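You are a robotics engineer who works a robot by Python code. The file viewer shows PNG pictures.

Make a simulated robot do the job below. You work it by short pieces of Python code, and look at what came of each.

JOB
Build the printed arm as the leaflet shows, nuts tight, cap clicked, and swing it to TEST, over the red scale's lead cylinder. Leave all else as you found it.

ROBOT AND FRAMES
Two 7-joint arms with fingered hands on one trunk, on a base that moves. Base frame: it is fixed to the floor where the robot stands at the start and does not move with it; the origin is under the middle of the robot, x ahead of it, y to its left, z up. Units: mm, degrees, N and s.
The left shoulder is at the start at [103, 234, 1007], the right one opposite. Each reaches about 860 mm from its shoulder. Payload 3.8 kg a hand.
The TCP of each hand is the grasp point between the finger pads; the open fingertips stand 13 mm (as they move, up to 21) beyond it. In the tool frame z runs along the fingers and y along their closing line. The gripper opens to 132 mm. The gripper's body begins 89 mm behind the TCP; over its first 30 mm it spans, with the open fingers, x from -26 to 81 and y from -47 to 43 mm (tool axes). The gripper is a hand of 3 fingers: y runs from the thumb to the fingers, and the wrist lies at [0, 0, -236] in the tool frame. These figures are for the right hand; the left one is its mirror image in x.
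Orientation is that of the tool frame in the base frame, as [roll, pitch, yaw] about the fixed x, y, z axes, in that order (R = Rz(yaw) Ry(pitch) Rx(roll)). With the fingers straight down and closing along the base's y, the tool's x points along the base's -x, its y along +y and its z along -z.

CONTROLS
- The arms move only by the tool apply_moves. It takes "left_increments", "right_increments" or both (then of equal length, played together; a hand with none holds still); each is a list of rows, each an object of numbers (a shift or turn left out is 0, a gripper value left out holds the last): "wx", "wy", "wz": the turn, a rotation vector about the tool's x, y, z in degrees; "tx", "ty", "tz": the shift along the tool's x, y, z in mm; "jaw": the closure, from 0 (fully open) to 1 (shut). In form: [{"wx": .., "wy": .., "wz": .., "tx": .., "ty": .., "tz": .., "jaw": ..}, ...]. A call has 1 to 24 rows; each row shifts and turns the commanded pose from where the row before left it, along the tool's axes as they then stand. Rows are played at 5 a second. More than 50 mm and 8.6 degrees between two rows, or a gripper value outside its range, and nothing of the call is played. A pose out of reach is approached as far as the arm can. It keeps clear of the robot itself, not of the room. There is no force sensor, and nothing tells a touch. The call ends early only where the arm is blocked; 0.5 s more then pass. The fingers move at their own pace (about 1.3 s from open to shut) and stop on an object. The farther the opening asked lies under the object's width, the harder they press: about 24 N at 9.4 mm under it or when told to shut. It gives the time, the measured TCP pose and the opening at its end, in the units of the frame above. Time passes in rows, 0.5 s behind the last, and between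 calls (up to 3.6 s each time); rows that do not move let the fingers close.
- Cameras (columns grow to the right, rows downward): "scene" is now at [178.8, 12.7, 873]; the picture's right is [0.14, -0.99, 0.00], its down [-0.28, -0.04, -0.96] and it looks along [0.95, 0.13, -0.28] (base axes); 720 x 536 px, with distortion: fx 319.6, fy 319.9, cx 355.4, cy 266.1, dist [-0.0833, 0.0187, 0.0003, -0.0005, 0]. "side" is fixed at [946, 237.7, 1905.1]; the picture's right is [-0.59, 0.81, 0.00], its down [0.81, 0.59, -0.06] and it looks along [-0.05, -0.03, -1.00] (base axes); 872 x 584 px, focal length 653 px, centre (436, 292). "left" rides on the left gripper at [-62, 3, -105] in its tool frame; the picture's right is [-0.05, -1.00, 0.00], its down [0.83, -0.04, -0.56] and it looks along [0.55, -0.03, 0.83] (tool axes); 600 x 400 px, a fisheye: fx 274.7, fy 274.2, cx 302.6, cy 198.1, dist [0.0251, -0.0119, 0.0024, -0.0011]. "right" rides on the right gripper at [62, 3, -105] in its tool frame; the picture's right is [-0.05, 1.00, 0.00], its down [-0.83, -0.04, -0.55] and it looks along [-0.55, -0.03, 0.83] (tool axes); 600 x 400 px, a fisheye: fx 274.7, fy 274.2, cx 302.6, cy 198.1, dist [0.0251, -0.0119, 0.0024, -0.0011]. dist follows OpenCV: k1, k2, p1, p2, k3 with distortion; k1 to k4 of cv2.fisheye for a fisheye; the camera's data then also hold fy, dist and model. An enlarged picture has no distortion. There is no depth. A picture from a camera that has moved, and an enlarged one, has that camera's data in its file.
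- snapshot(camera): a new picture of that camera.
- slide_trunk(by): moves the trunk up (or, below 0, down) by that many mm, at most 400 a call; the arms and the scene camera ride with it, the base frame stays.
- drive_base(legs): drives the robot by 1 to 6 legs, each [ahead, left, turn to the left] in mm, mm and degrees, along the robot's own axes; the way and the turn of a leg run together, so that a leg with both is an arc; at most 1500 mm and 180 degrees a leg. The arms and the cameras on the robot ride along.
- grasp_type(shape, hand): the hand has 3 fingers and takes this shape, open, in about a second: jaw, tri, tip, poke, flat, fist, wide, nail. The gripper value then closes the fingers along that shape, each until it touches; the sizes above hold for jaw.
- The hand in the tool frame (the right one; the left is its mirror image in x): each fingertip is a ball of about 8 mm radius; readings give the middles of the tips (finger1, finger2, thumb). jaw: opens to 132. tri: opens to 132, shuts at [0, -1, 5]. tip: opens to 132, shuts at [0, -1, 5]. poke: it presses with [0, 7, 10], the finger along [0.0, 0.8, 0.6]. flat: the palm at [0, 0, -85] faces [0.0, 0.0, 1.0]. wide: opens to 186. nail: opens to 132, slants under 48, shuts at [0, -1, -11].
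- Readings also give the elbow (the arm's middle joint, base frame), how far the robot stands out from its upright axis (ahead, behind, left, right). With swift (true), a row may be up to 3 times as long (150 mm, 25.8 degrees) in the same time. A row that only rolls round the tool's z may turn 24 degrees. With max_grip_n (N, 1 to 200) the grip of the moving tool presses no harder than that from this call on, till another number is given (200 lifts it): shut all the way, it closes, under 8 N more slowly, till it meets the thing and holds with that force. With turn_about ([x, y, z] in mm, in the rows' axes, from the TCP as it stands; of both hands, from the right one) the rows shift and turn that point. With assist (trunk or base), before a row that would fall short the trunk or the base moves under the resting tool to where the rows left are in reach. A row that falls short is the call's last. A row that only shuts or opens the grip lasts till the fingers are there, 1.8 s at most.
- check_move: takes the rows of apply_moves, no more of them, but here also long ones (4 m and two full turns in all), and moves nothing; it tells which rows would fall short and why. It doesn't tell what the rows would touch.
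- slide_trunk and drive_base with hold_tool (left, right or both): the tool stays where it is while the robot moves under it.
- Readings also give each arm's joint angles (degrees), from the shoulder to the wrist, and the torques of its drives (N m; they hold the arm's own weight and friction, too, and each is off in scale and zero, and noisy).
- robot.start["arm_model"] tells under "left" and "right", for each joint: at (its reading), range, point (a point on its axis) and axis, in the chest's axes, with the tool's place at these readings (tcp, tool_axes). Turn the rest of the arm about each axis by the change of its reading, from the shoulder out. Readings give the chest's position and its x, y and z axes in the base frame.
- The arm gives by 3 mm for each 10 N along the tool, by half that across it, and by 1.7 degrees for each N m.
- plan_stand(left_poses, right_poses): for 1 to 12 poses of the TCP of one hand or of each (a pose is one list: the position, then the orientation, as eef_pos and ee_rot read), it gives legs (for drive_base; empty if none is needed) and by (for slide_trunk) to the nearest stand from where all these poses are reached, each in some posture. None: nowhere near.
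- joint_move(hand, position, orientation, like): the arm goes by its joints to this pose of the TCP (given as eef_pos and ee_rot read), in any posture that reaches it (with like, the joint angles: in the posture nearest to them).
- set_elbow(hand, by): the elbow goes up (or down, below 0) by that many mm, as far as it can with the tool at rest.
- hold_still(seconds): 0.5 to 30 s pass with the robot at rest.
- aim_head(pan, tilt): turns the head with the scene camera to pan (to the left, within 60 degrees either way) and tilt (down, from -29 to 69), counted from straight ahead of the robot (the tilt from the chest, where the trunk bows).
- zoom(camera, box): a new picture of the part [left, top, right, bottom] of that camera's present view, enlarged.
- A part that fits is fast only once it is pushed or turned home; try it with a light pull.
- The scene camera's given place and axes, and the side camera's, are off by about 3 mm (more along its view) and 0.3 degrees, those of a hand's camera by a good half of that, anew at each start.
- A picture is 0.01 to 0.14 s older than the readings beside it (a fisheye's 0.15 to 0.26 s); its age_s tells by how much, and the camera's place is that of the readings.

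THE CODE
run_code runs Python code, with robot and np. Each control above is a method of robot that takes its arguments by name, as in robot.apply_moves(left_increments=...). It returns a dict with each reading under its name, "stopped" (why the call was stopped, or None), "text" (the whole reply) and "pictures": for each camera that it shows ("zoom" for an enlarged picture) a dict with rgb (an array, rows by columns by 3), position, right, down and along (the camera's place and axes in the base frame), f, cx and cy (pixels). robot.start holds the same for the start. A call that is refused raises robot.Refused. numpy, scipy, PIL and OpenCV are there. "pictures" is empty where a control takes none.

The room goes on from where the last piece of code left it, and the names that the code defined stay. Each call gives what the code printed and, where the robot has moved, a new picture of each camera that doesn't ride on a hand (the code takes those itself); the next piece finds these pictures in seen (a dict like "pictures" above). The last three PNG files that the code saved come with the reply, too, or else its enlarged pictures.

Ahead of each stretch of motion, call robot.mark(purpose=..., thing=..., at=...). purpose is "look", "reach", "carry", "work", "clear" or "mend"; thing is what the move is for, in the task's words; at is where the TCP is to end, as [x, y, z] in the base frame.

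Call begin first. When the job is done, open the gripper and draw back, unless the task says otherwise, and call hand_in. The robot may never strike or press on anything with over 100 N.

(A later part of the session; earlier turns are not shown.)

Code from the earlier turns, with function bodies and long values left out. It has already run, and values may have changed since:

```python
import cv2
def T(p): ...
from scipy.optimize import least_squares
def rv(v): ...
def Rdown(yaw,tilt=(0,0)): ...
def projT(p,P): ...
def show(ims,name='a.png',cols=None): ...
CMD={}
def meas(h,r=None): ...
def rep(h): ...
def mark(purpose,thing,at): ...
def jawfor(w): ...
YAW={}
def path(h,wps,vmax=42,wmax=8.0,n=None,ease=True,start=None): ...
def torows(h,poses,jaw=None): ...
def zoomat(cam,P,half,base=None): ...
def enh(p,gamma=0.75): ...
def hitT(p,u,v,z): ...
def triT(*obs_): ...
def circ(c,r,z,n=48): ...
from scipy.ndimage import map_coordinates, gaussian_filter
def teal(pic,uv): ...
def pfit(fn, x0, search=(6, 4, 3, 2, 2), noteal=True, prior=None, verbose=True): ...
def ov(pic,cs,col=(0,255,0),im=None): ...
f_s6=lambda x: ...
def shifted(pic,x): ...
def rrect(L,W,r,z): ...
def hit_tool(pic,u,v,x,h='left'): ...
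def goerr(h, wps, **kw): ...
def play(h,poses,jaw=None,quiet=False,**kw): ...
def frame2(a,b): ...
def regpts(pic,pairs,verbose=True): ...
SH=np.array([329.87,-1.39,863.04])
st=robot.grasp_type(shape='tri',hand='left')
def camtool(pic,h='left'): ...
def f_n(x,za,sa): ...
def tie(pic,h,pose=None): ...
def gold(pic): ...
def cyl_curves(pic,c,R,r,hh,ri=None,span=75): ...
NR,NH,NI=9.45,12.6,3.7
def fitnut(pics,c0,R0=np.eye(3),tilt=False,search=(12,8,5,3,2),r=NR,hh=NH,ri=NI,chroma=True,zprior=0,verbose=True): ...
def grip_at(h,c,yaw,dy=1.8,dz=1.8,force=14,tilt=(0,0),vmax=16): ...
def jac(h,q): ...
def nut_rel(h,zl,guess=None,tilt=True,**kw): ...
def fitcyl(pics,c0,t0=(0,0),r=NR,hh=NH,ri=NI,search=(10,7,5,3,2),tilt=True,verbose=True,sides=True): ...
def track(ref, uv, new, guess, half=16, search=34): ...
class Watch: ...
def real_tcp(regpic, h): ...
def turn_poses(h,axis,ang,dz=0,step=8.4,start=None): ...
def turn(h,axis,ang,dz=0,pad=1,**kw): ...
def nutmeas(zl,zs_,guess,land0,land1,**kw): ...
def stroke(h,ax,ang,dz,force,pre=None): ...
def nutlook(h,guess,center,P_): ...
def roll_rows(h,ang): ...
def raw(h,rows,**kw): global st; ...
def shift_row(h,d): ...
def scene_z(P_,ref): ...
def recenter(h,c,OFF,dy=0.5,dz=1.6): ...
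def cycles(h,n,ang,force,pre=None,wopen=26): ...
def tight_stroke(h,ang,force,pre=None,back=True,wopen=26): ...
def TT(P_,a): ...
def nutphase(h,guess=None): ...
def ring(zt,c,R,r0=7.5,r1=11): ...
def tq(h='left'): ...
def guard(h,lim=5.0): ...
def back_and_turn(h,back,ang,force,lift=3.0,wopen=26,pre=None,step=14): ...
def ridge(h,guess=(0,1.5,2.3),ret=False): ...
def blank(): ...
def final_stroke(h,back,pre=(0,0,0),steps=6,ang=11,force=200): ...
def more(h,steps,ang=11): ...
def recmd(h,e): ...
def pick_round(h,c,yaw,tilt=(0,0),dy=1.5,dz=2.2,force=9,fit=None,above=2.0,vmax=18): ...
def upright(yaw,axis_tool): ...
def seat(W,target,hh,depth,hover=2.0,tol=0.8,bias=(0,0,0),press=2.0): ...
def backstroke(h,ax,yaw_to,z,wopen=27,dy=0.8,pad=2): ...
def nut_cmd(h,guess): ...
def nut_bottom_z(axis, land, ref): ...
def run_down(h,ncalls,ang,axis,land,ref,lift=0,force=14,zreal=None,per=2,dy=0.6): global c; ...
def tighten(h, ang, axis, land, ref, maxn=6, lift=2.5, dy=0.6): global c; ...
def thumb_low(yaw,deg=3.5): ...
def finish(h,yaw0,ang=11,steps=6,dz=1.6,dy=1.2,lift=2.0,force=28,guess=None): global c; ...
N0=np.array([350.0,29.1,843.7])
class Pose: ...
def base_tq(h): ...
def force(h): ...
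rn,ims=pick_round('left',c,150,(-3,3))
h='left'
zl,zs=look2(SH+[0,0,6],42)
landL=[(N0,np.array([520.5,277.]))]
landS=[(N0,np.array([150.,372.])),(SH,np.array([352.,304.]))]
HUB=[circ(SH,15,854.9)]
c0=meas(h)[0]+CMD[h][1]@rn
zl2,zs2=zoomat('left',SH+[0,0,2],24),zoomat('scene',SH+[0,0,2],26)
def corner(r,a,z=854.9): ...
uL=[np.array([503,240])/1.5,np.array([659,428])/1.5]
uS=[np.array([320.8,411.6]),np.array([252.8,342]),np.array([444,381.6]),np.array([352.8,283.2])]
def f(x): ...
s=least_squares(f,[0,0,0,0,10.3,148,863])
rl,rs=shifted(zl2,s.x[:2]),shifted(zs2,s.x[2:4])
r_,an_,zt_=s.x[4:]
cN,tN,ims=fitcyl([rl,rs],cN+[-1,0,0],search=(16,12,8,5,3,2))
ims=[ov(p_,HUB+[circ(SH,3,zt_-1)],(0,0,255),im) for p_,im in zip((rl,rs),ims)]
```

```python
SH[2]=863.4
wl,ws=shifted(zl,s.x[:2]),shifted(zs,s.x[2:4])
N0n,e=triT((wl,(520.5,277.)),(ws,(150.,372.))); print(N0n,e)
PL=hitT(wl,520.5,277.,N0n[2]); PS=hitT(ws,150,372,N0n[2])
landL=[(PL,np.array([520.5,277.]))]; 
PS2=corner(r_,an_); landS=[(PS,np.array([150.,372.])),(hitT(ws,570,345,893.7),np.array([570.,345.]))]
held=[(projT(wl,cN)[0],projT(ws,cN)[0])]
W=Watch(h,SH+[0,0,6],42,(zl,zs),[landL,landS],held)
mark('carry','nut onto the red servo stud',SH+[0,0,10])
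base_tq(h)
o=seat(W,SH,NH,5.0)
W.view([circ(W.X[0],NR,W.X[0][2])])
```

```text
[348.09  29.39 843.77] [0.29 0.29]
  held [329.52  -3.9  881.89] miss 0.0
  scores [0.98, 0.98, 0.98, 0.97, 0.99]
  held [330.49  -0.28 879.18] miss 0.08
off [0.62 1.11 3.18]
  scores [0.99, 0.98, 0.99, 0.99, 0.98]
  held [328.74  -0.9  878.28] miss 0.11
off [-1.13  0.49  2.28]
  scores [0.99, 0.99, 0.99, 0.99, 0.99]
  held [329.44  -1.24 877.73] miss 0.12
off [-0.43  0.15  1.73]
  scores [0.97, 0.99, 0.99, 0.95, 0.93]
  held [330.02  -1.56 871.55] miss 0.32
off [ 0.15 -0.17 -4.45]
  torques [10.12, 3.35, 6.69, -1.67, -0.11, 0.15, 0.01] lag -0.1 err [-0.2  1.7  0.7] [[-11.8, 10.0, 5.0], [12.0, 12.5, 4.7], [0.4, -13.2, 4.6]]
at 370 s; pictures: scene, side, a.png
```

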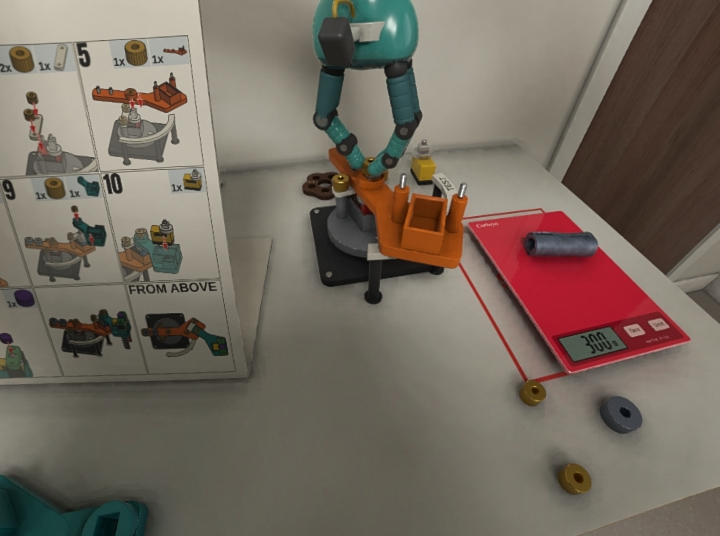

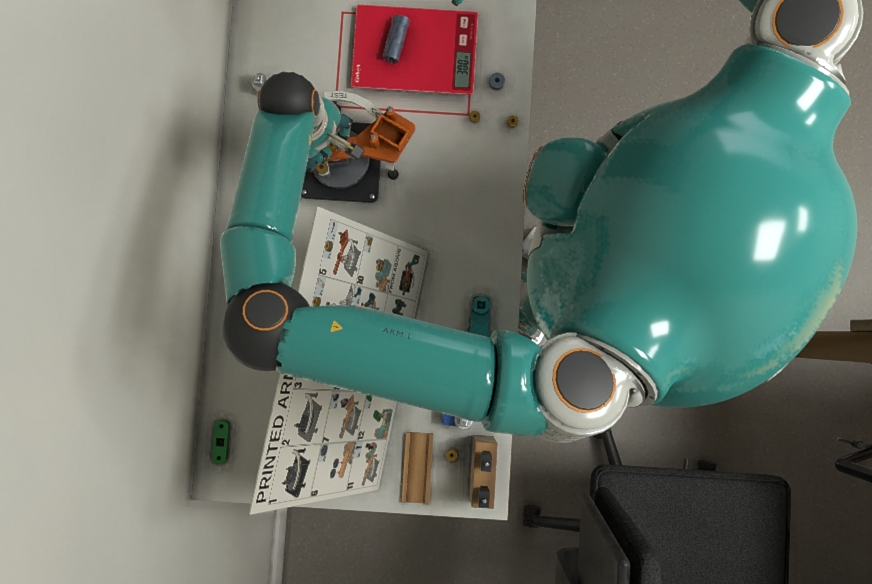

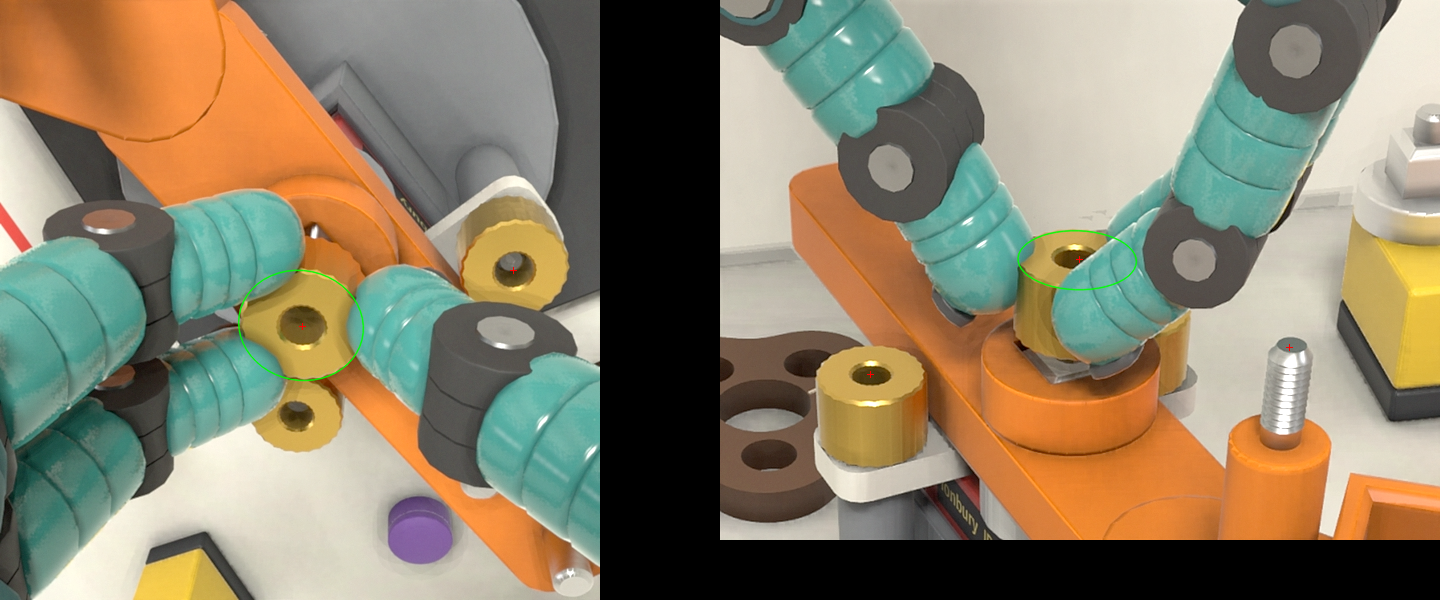

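```python
mark('work','nut on the orange arm',SH+[0,0,8])
c,zt,ims=nut_cmd(h,CMD[h][0]+CMD[h][1]@rn); print('nut in tool',(CMD[h][1].T@(c-CMD[h][0])).round(1), 'real-cmd',(np.array([330,-1.5,871.5])-c).round(1))
c=CMD[h][0]+CMD[h][1]@np.array([0.2,0.5,2.9])
p1=c-Rdown(118)@np.array([0.0,0.5,2.9])+[0,0.5,-0.5]
poses,y=path(h,[(p1,118,(0,0))],ease=False)
rows=torows(h,poses)
raw(h,rows+roll_rows(h,-268)+[dict(tz=0.0)]*2,max_grip_n=14); print(YAW); rep(h); tq(h); guard(h)
c,zt,ims=nut_cmd(h,CMD[h][0]+[0,0,-3]); print('nut-cmd',(c-CMD[h][0]).round(1))
zs=zoomat('scene',SH+[0,0,6],42); show([ims[0],enh(zs)])
```

```text
nut in tool [-1.2  2.2 -0.6] real-cmd [ 0.9 -0.3 -2.7]
{'left': np.float64(-149.9994148890621), 'right': -30}
left p [329.8  -0.7 874. ] yaw -150.2 zax [-0.   -0.01 -1.  ] err [-1.6 -0.8  1. ] [-0.4  0.2 -0.2] w 10.0 t 373.6 stopped None
   q [91.6, 44.5, -90.0, 89.8, -87.3, 71.7, -146.8] elb [ 319.  286. 1202.] tips [[-11.5, 8.7, 4.3], [11.9, 10.6, 4.9], [1.2, -14.4, 3.2]]
  torques [11.04, 4.48, 7.23, -1.26, -0.27, 0.32, 0.01] lag -0.2 err [-1.6 -0.8  1. ] [[-11.5, 8.7, 4.3], [11.9, 10.6, 4.9], [1.2, -14.4, 3.2]]
nut-cmd [-15.8   9.9  -7. ]
at 374 s; pictures: scene, side, a.png
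```

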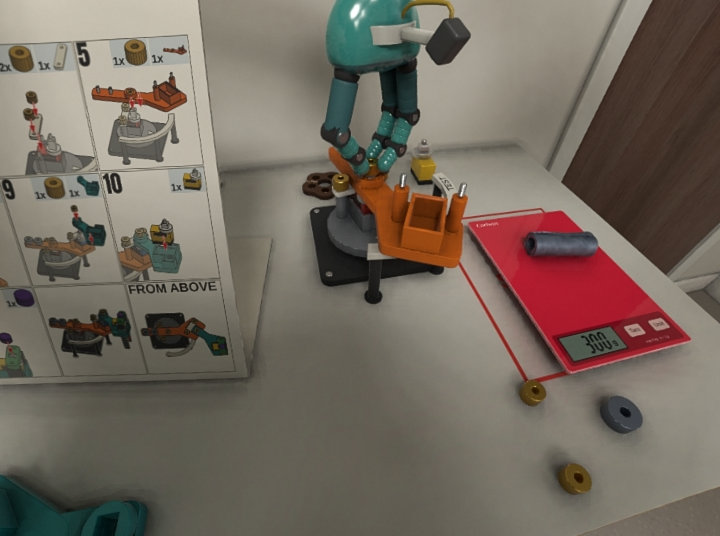

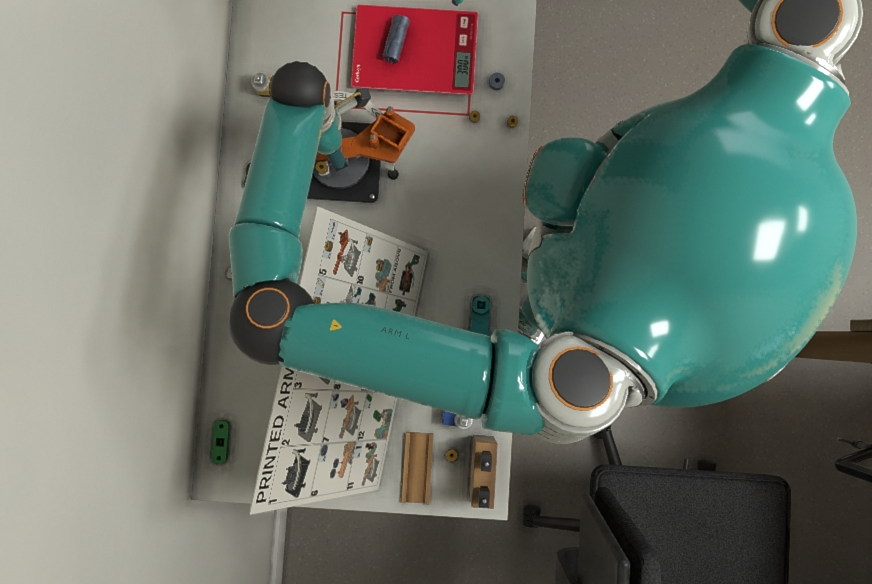

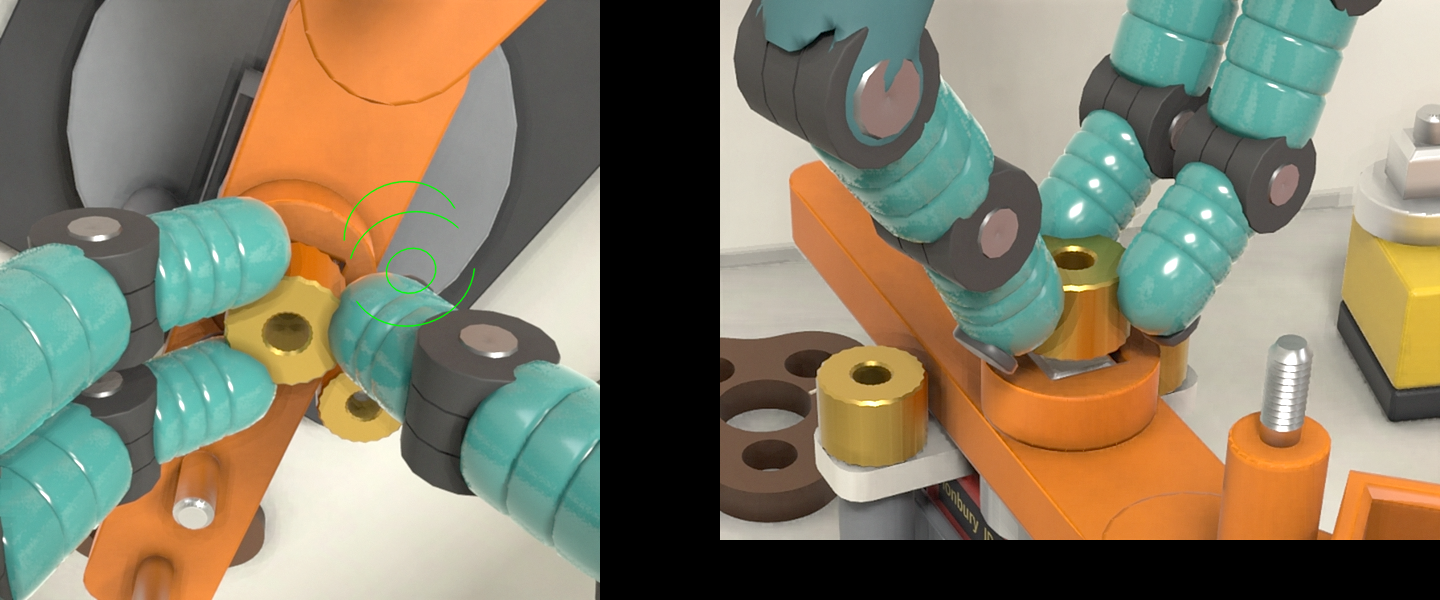

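```python
def goldtop(pic):
    im=np.asarray(pic['rgb']).astype(np.float32); r,g,b=im[...,0],im[...,1],im[...,2]
    m=(g>0.70*r)&(g<0.97*r)&(b<0.62*g)&(r>50)
    return m
def hole_xy(pic,c0,rng=4.0,r=NI):
    # centre of the nut's hole on the plane z=c0[2]
    im=np.asarray(pic['rgb']).astype(np.float32); G=np.hypot(*np.gradient(gaussian_filter(np.sqrt(im.mean(-1)),1.2))); m=goldtop(pic).astype(float)
    a=np.linspace(0,2*np.pi,48,endpoint=False); best=None
    for dx in np.arange(-rng,rng+.01,0.3):
        for dy in np.arange(-rng,rng+.01,0.3):
            uv=projT(pic,np.c_[c0[0]+dx+r*np.cos(a),c0[1]+dy+r*np.sin(a),np.full(48,c0[2])]); u2=projT(pic,np.c_[c0[0]+dx+6*np.cos(a),c0[1]+dy+6*np.sin(a),np.full(48,c0[2])])
            s=np.percentile(map_coordinates(G,[uv[:,1],uv[:,0]],order=1),30)*map_coordinates(m,[u2[:,1],u2[:,0]],order=1).mean()
            if best is None or s>best[0]: best=(s,np.array(c0,float)+[dx,dy,0])
    c=best[1]; x=pfit(lambda x:[(pic,[circ(x,x[2],c[2],36)])],[c[0],c[1],r],search=(3,3,2),verbose=False,noteal=True)
    return np.array([x[0],x[1],c[2]]),x[2]
def top_z(axis,z0,lands,half=26):
    # height of the nut's top from the head camera; lands=[(P,refpic,uv)]
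    L=[]; z=zoomat('scene',np.r_[axis[:2],z0-6],half)
    for P_,rp,uv in lands:
        u,sc=track(rp,uv,z,projT(z,P_)[0],18,30)
        if sc>0.7: L.append((P_,u))
    z=regpts(z,L,verbose=False); 
    im=np.asarray(z['rgb']).astype(np.float32); G=np.hypot(*np.gradient(gaussian_filter(np.sqrt(im.mean(-1)),1.5))); a=np.linspace(0,2*np.pi,48,endpoint=False); best=None
    v=T(z['position'])-axis; v[2]=0; v/=np.linalg.norm(v); w=np.cross([0,0,1],v)
    for dz in np.arange(-3,3.01,0.1):
        for dw in np.arange(-1,1.01,0.2):
            cc=np.r_[axis[:2],z0+dz]+dw*w; uv=projT(z,cc+np.c_[3.3*np.cos(a),3.3*np.sin(a),0*a]); ok=~teal(z,uv)
            if ok.sum()<16: continue
            s=map_coordinates(G,[uv[ok,1],uv[ok,0]],order=1).mean()
            if best is None or s>best[0]: best=(s,cc,ok.sum())
    return best[1][2],len(L),ov(z,[circ(best[1],3.3,best[1][2]),circ(best[1],NR,best[1][2])])
LANDS=[(P_,W.pics[1],uv) for P_,uv in W.land[1]]
ztop,nl,im2=top_z(SH,871,LANDS,40); print(ztop,nl)
zt=tie(zoomat(h,meas(h)[0]+[0,0,-4],26),h,CMD[h]); 
c,rr=hole_xy(zt,CMD[h][0]+[0,0,ztop-meas(h)[0][2]]); print((c-CMD[h][0]).round(1),rr)
show([ov(zt,[circ(c,rr,c[2]),circ(c,NR,c[2])]),im2])
```

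```text
871.2 2
[ 1.4 -1.  -2.8] 3.8753480641556393
at 374 s; pictures: a.png
```

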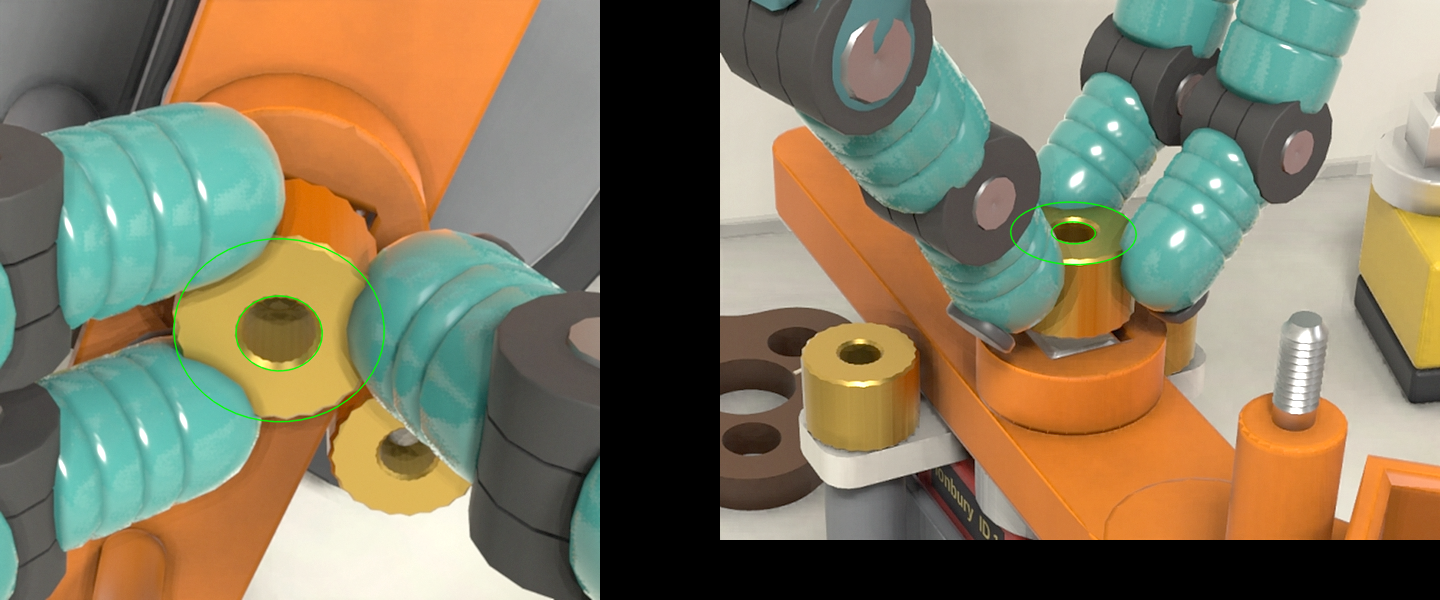

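```python
def stroke(h,ang,axis,lands,ztop,force=14,dy=0.6,dz=2.0,lift=0,wopen=26,back=None):
    # from a finished stroke (gripping): open, roll back, centre, shut, turn. returns new top height
    zt=tie(zoomat(h,meas(h)[0]+[0,0,-4],26),h,CMD[h]); c,rr=hole_xy(zt,CMD[h][0]+[0,0,ztop-meas(h)[0][2]])
    back=ang if back is None else back
    R1=rv([0,0,back])@CMD[h][1]; d=c-R1@np.array([0,dy,0])-CMD[h][0]; d[:2]*=0.5; d[2]=np.clip(ztop+dz-meas(h)[0][2]-0.4,-1.6,1.6)
    assert np.linalg.norm(d[:2])<2.5
    t=R1.T@(d-[0,0,lift]); rows=[dict(jaw=jawfor(wopen))]+([dict(tz=-lift)] if lift else [])+roll_rows(h,back)+[dict(tx=float(t[0]),ty=float(t[1]),tz=float(t[2]))]
    raw(h,rows); guard(h,4.5)
    raw(h,[dict(jaw=1.0)]+roll_rows(h,-ang)+[dict(tz=0.0)]*2,max_grip_n=force); guard(h,5); tq(h)
    z1,nl,im=top_z(axis,ztop-ang/360,lands,40); print('  top %.2f'%z1,nl,'tcp z %.1f'%meas(h)[0][2],'shift',d.round(1),'w',st[h+'_grip_width']); return z1,im
ims=[]
for k in range(2):
    ztop,im=stroke(h,300,SH,LANDS,ztop); ims.append(im)
show(ims)
```

```text
torques [12.06, 4.76, 8.23, -1.33, -0.4, 0.3, 0.02] lag 0.1 err [-1.9  1.6 -0.5] [[-11.9, 12.2, 4.7], [11.5, 12.0, 4.4], [-0.4, -13.7, 4.0]]
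  top 870.57 2 tcp z 871.3 shift [ 0.8 -0.3 -1.2] w 10.8
  torques [11.64, 3.5, 7.79, -0.29, -0.16, 0.1, 0.06] lag 0.3 err [-1.5  1.1 -0.4] [[-12.7, 12.4, 3.6], [12.7, 8.7, 5.2], [-0.5, -13.5, 3.3]]
  top 869.23 2 tcp z 872.3 shift [ 0.8 -1.   0.9] w 10.2
at 390 s; pictures: scene, side, a.png
```

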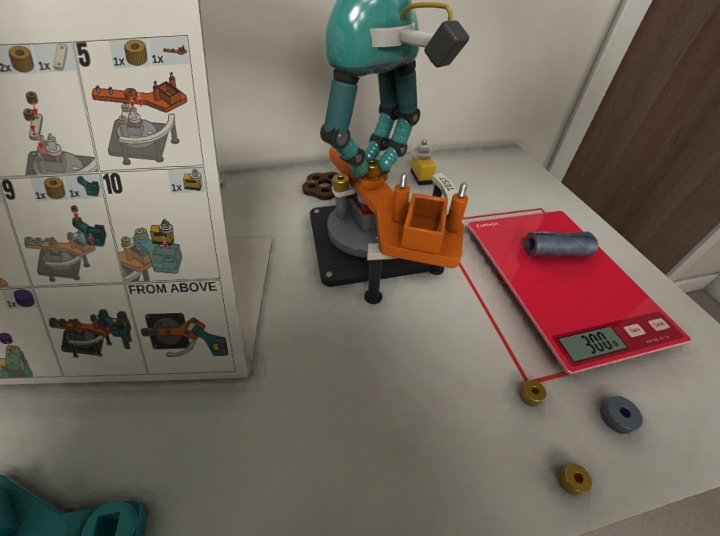

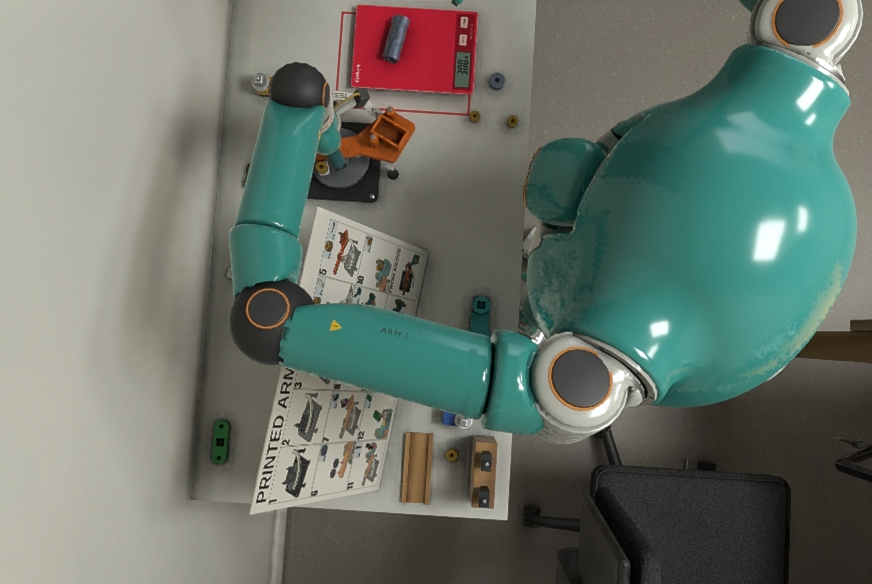

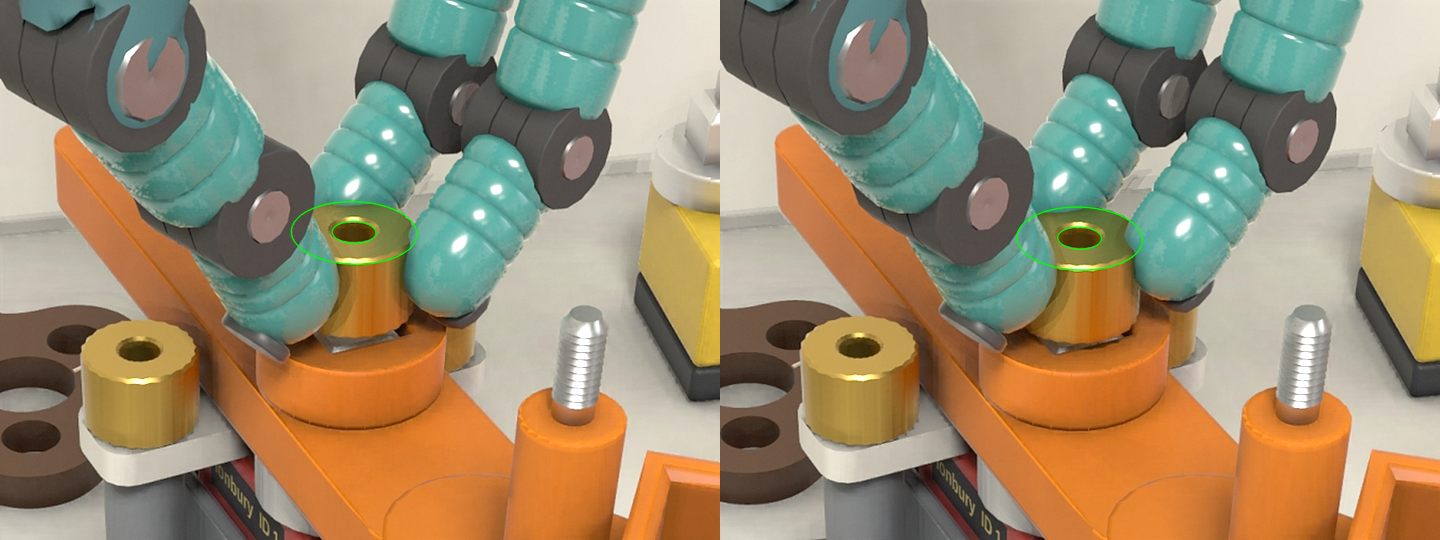

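```python
ims=[]
for k in range(2):
    ztop,im=stroke(h,300,SH,LANDS,ztop,dz=1.8); ims.append(im)
    if abs(st[h+'_joint torques'][6]-0.04)>0.1: break
show(ims)
```

```text
torques [12.13, 3.63, 9.54, -0.87, -0.29, -0.31, 0.08] lag 0.2 err [-1.3 -0.1 -1. ] [[-12.7, 10.0, 4.5], [11.0, 8.6, 5.3], [0.6, -13.7, 3.5]]
  top 868.70 2 tcp z 870.1 shift [-0.3 -1.  -1.6] w 9.4
  torques [12.67, 2.12, 9.68, 1.47, 0.39, -0.41, -0.03] lag 0.1 err [ 0.6  3.6 -1.9] [[-11.8, 14.7, 4.8], [12.6, 2.2, 3.8], [-0.5, -12.7, 2.9]]
  top 867.67 2 tcp z 869.2 shift [-0.2 -0.8 -0. ] w 7.8
at 407 s; pictures: scene, side, a.png
```

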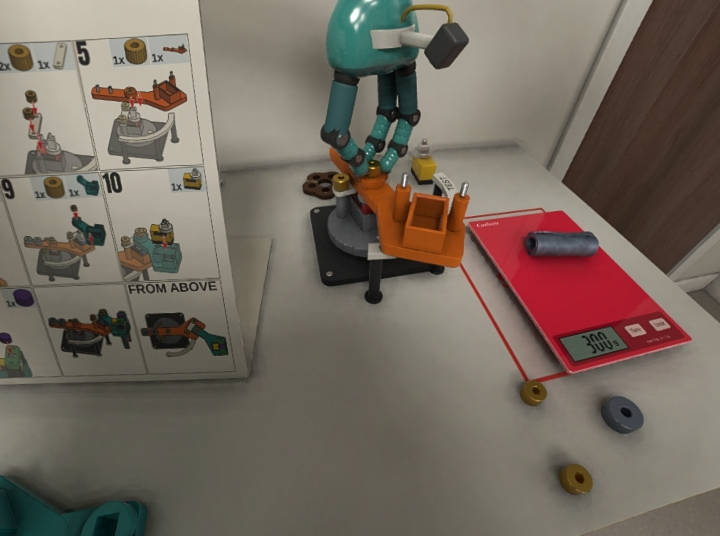

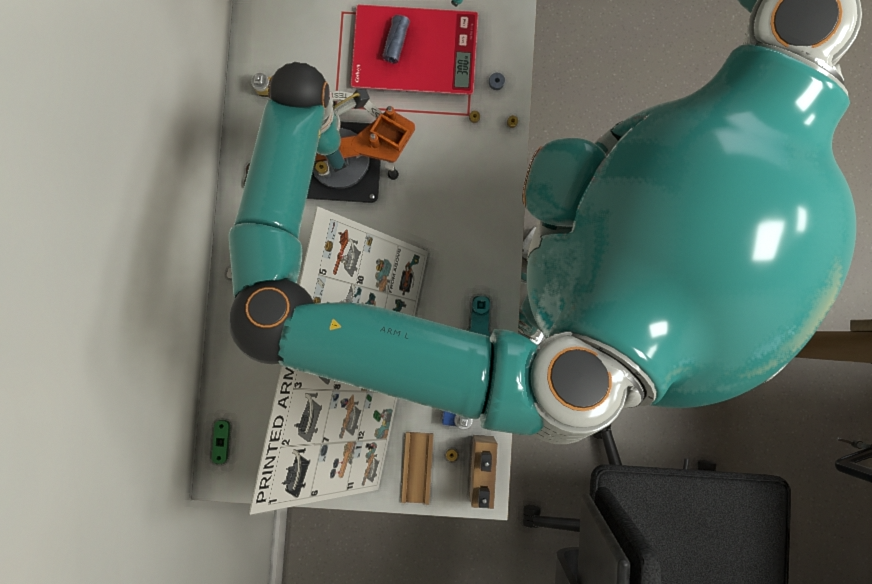

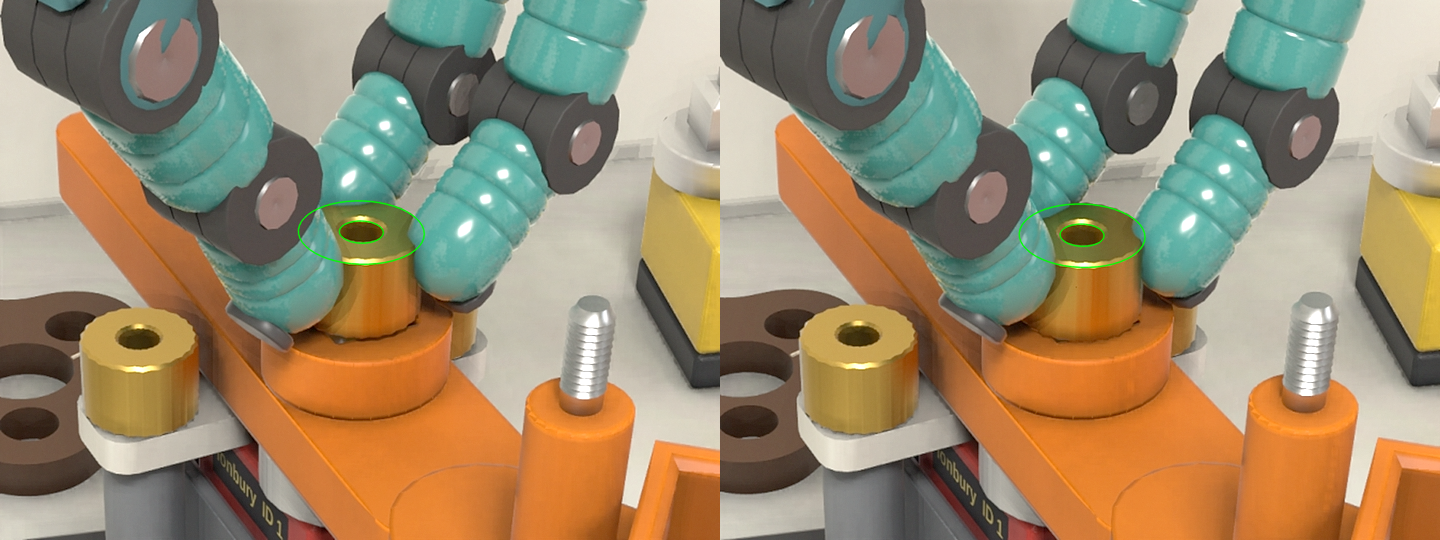

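```python
def gold2(pic):
    q=dict(pic); im=np.asarray(pic['rgb']).astype(np.float32); r,g,b=im[...,0],im[...,1],im[...,2]
    c=np.minimum((g-b)/(r+g+b+30)*3,(g/(r+5)-0.56)*2.6)*80
    g=gaussian_filter(np.clip(c,5,45),1.0); q['_g']=np.stack([g,g,g],-1); teal(pic,np.zeros((1,2))); q['_t']=pic['_t']; return q
def ridge2(h,dz=-2.0):
    p,R=CMD[h]; zt=tie(zoomat(h,meas(h)[0]+[0,0,-3],16),h,CMD[h]); g=gold2(zt)
    c,rr=hole_xy(zt,p+R@np.array([0,1.2,0])+[0,0,dz],4.5); sc=rr/3.85
    a=np.radians(np.arange(0,360,1.0)); r_=np.linspace(8.8,10.2,24)*sc; P_=np.stack([np.outer(r_,np.cos(a)),np.outer(r_,np.sin(a)),np.zeros((24,360))],-1).reshape(-1,3)+c
    uv=projT(zt,P_); v=map_coordinates(g['_g'][...,0],[uv[:,1],uv[:,0]],order=1).reshape(24,360).mean(0)
    tl=teal(zt,uv).reshape(24,360).any(0); camaz=np.arctan2(*(T(zt['position'])-c)[1::-1]); w=(~tl)&(np.cos(a-camaz)<0.2)
    v=v-gaussian_filter(v*w,8,mode='wrap')/np.maximum(gaussian_filter(w*1.,8,mode='wrap'),1e-3); F=(v*w*np.exp(24j*a)).sum()/max(w.sum(),1)
    return np.degrees(np.angle(F))/24,abs(F),R.T@(c-p),zt
def firm(h,axis,ang=11,steps=6,dz=-2.0):
    ph,am,rt,zt=ridge2(h,dz); print('  nut in tool',rt.round(1),'amp %.2f'%am); still=0; tot=0
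    for k in range(steps):
        turn(h,axis,-ang,pad=2,quiet=True)
        if np.linalg.norm(meas(h)[0]-CMD[h][0])>6.0: print('  slid off'); break
        p2,am,rt,zt=ridge2(h,dz); d=(ph-p2+2.5)%15-2.5; ph=p2; tot+=d
        print('  nut turned %.1f of %d'%(d,ang),'amp %.2f'%am,'tq',st[h+'_joint torques'][6],'w',st[h+'_grip_width'],'z',meas(h)[0][2].round(1),'in tool',rt.round(1),'err',(meas(h)[0]-CMD[h][0]).round(1))
        still=still+1 if d<2.5 else 0
        if still>=3: break
    return tot,still,zt
print(CMD[h][0].round(1))
AX=np.array([330.0,-1.3,867.6]); R1=Rdown(30); tg=AX-R1@np.array([0,1.2,0])+[0,0,2.0]; d=tg-CMD[h][0]
t0=CMD[h][1].T@np.array([d[0],d[1],1.5]); t1=R1.T@np.array([0,0,d[2]-1.5])
raw(h,[dict(jaw=jawfor(26)),dict(tx=float(t0[0]),ty=float(t0[1]),tz=float(t0[2]))]+roll_rows(h,180)+[dict(tz=float(t1[2])),dict(tz=0.0),dict(tz=0.0)]); rep(h)
zt=tie(zoomat(h,meas(h)[0]+[0,0,-4],26),h,CMD[h]); c,rr=hole_xy(zt,CMD[h][0]+[0,0,ztop-meas(h)[0][2]]); print('nut in tool',(CMD[h][1].T@(c-CMD[h][0])).round(1),rr)
show([ov(zt,[circ(c,rr,c[2]),circ(c,NR,c[2])]),enh(zoomat('scene',SH,40))])
```

```text
[332.6  -2.9 871.1]
left p [329.4  -0.9 870.5] yaw 30.5 zax [ 0. -0. -1.] err [-1.2  1.4  0.9] [-0.1 -0.2  0.5] w 27.2 t 410.5 stopped None
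   q [93.8, 43.8, -93.8, 89.3, -85.4, 69.2, 33.8] elb [ 315.  279. 1213.] tips [[-12.3, 20.5, 5.4], [11.6, 21.8, 4.7], [-0.1, -21.7, 4.2]]
nut in tool [-0.2 -0.2  2.8] 3.716216721852167
at 411 s; pictures: scene, side, a.png
```

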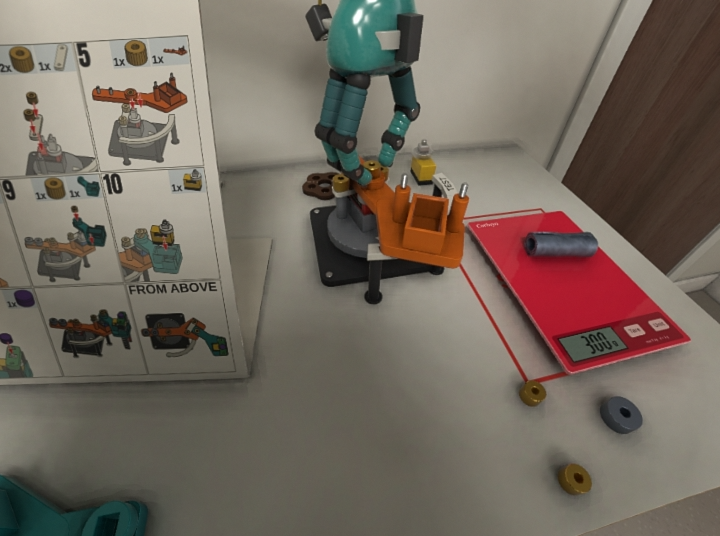

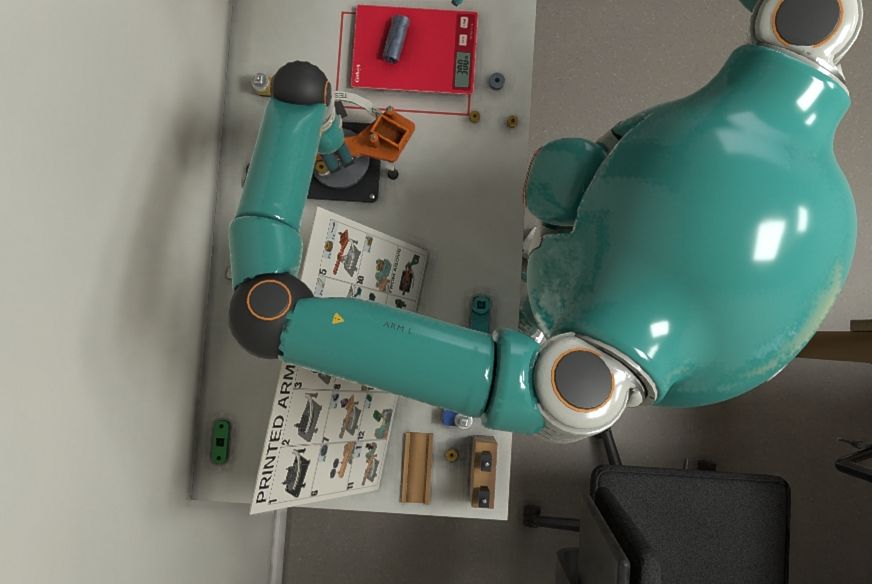

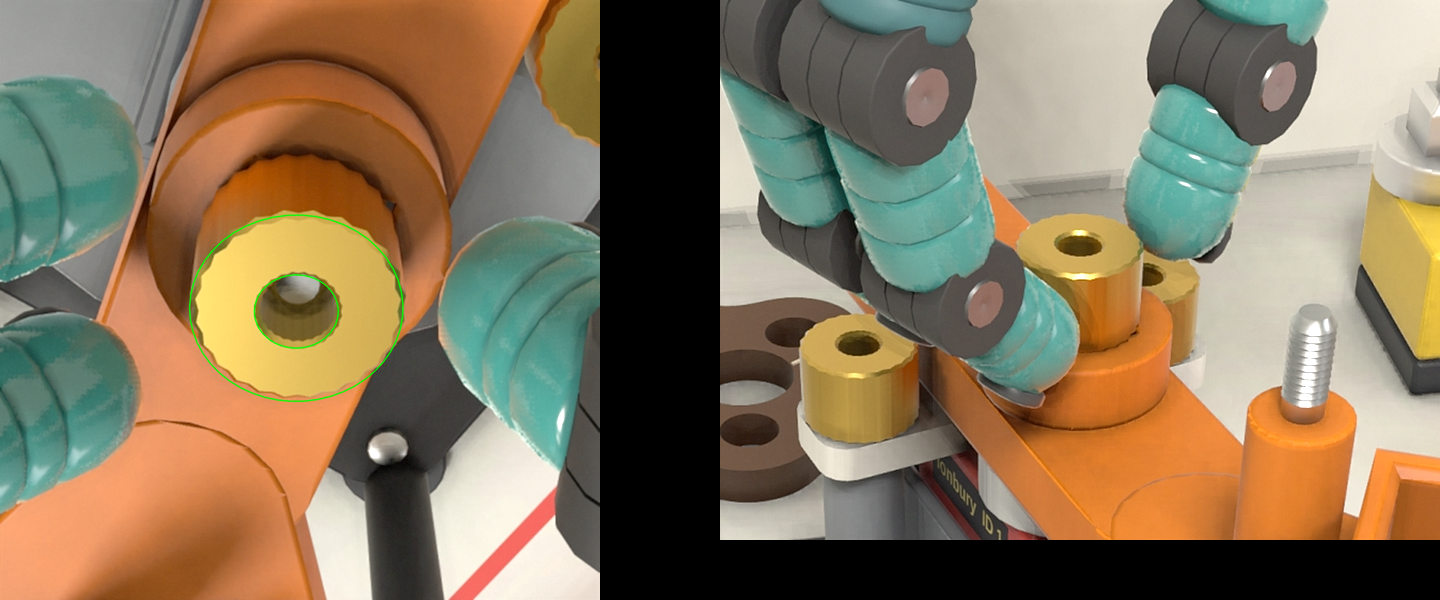

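```python
raw(h,[dict(tz=1.3,ty=-0.6),dict(jaw=1.0),dict(tz=0.0)],max_grip_n=28); tq(h); print(meas(h)[0].round(1))
AXc=CMD[h][0]+CMD[h][1]@np.array([0,1.2,0])
tot,still,zt=firm(h,AXc,steps=8); print(tot,still)
show([enh(zt),enh(zoomat('scene',SH,40))])
```

```text
torques [11.35, 3.32, 7.7, -0.72, -0.02, 0.31, 0.03] lag 0.4 err [-1.1  0.6 -0.4] [[-11.8, 9.6, 4.1], [11.4, 8.8, 3.5], [-0.4, -13.5, 3.8]]
[329.8  -2.3 867.9]
  nut in tool [-0.1  0.8  2. ] amp 1.42
  nut turned 8.6 of 11 amp 1.31 tq 0.07 w 11.1 z 867.8 in tool [-0.1  0.6  2. ] err [-1.   0.8 -0.5]
  nut turned 11.3 of 11 amp 1.49 tq 0.01 w 11.1 z 867.7 in tool [-0.1  0.5  2. ] err [-0.9  0.8 -0.6]
  nut turned 11.1 of 11 amp 0.80 tq 0.08 w 11.1 z 869.7 in tool [-0.1  0.8  2. ] err [-1.7  1.8  1.4]
  nut turned -2.1 of 11 amp 0.76 tq 0.03 w 11.0 z 869.8 in tool [-0.1  0.9  2. ] err [-1.5  1.7  1.5]
  nut turned 8.7 of 11 amp 0.60 tq 0.05 w 10.8 z 869.5 in tool [-0.1  1.2  2. ] err [-1.4  1.6  1.2]
  nut turned 6.6 of 11 amp 0.69 tq 0.06 w 10.8 z 869.6 in tool [-0.   1.1  2. ] err [-1.4  1.6  1.3]
  nut turned 8.8 of 11 amp 1.26 tq 0.01 w 10.7 z 869.6 in tool [0.2 1.1 2. ] err [-0.9  1.5  1.3]
  nut turned 8.5 of 11 amp 1.03 tq -0.02 w 10.7 z 869.5 in tool [0.3 1.3 2. ] err [-1.1  1.6  1.2]
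61.52385762541124 0
at 420 s; pictures: scene, side, a.png
```

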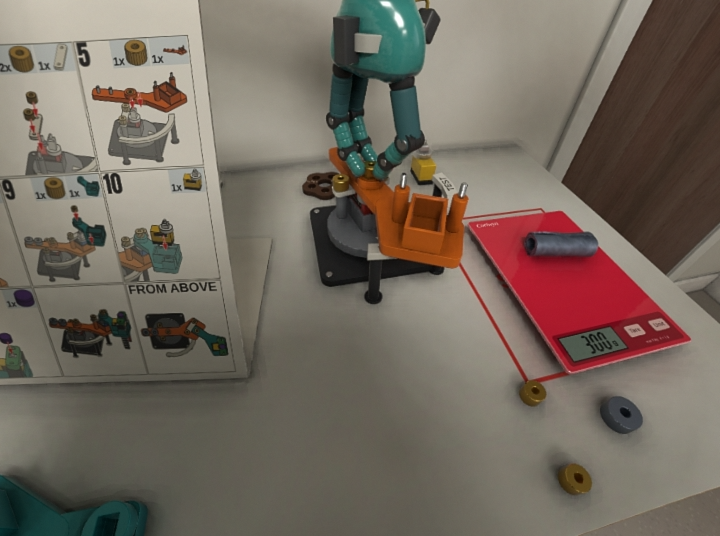

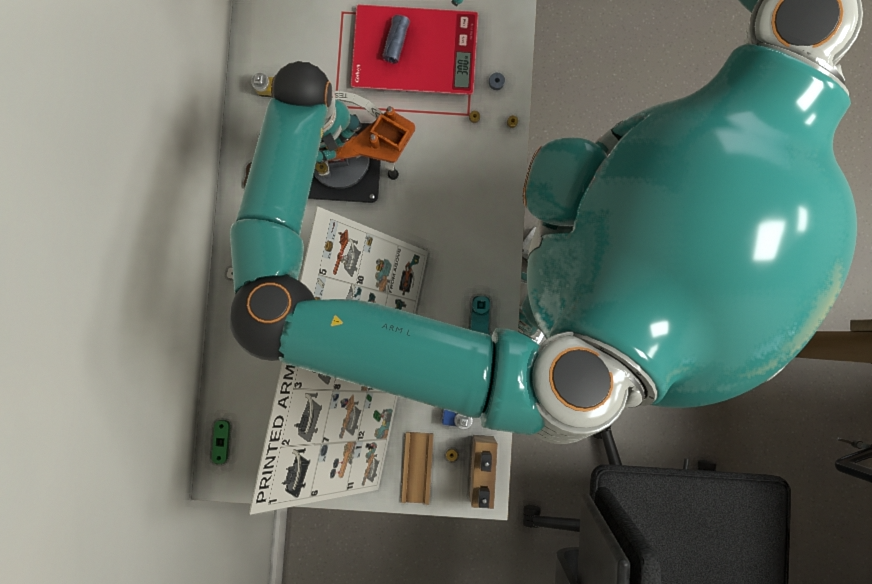

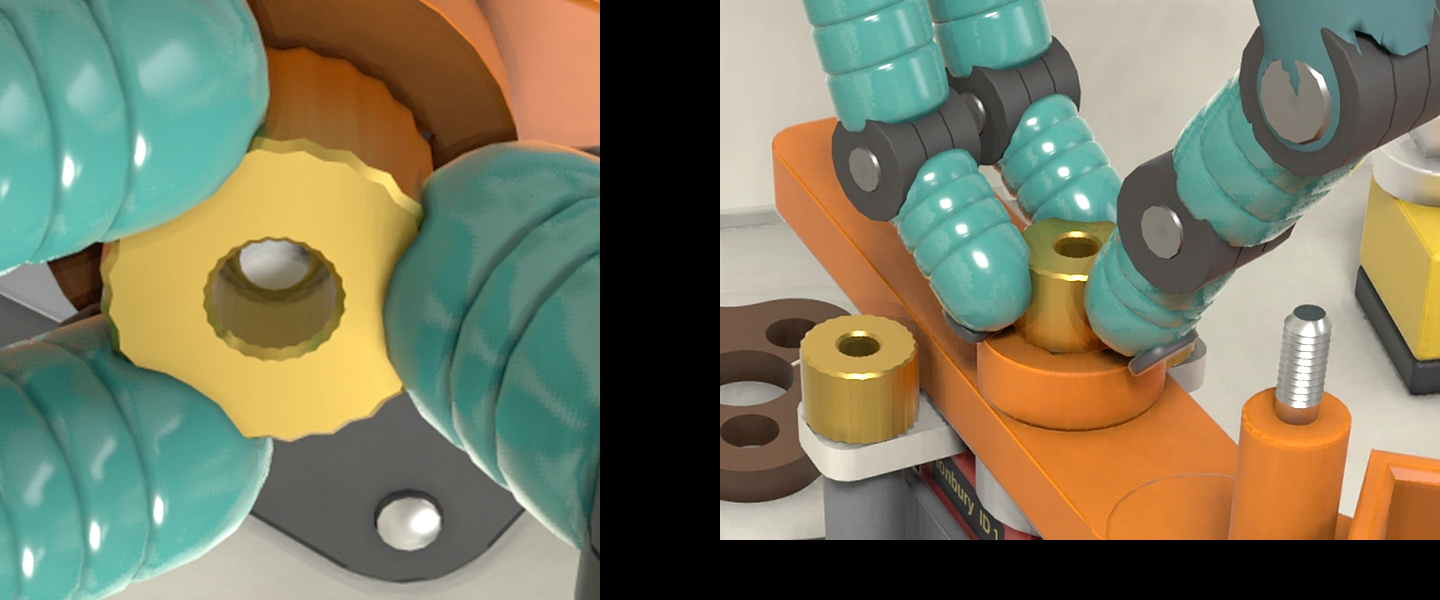

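```python
tot,still,zt=firm(h,AXc,ang=10,steps=9); print(tot,still,YAW)
show([enh(zt),enh(zoomat('scene',SH,40))])
```

```text
nut in tool [0.3 1.3 2. ] amp 1.08
  nut turned 8.3 of 10 amp 1.01 tq -0.04 w 10.7 z 867.9 in tool [-0.1  1.4  2. ] err [-0.9  0.6 -0.4]
  nut turned 9.2 of 10 amp 1.38 tq -0.05 w 11.2 z 867.9 in tool [-0.4  1.4  2. ] err [-1.   0.7 -0.4]
  nut turned 6.6 of 10 amp 1.42 tq -0.22 w 11.2 z 867.6 in tool [-0.3  1.8  2. ] err [-0.8  0.7 -0.7]
  nut turned 7.4 of 10 amp 1.40 tq -0.13 w 11.2 z 868.2 in tool [-0.5  1.8  2. ] err [-0.9  0.6 -0.1]
  nut turned 5.0 of 10 amp 1.43 tq -0.22 w 11.3 z 867.3 in tool [-0.9  1.5  2. ] err [ 0.6  1.8 -1. ]
  nut turned 0.3 of 10 amp 0.77 tq -0.11 w 10.8 z 867.9 in tool [-1.6  1.4  2. ] err [-0.3  1.8 -0.4]
  nut turned 0.5 of 10 amp 1.14 tq -0.08 w 11.1 z 867.5 in tool [-1.4  1.3  2. ] err [-0.3  1.6 -0.8]
  nut turned 1.2 of 10 amp 1.66 tq -0.19 w 10.4 z 867.5 in tool [-1.2  2.1  2. ] err [-0.5  2.  -0.8]
38.500816969021415 3 {'left': np.float64(-137.9994148890621), 'right': -30}
at 427 s; pictures: scene, side, a.png
```

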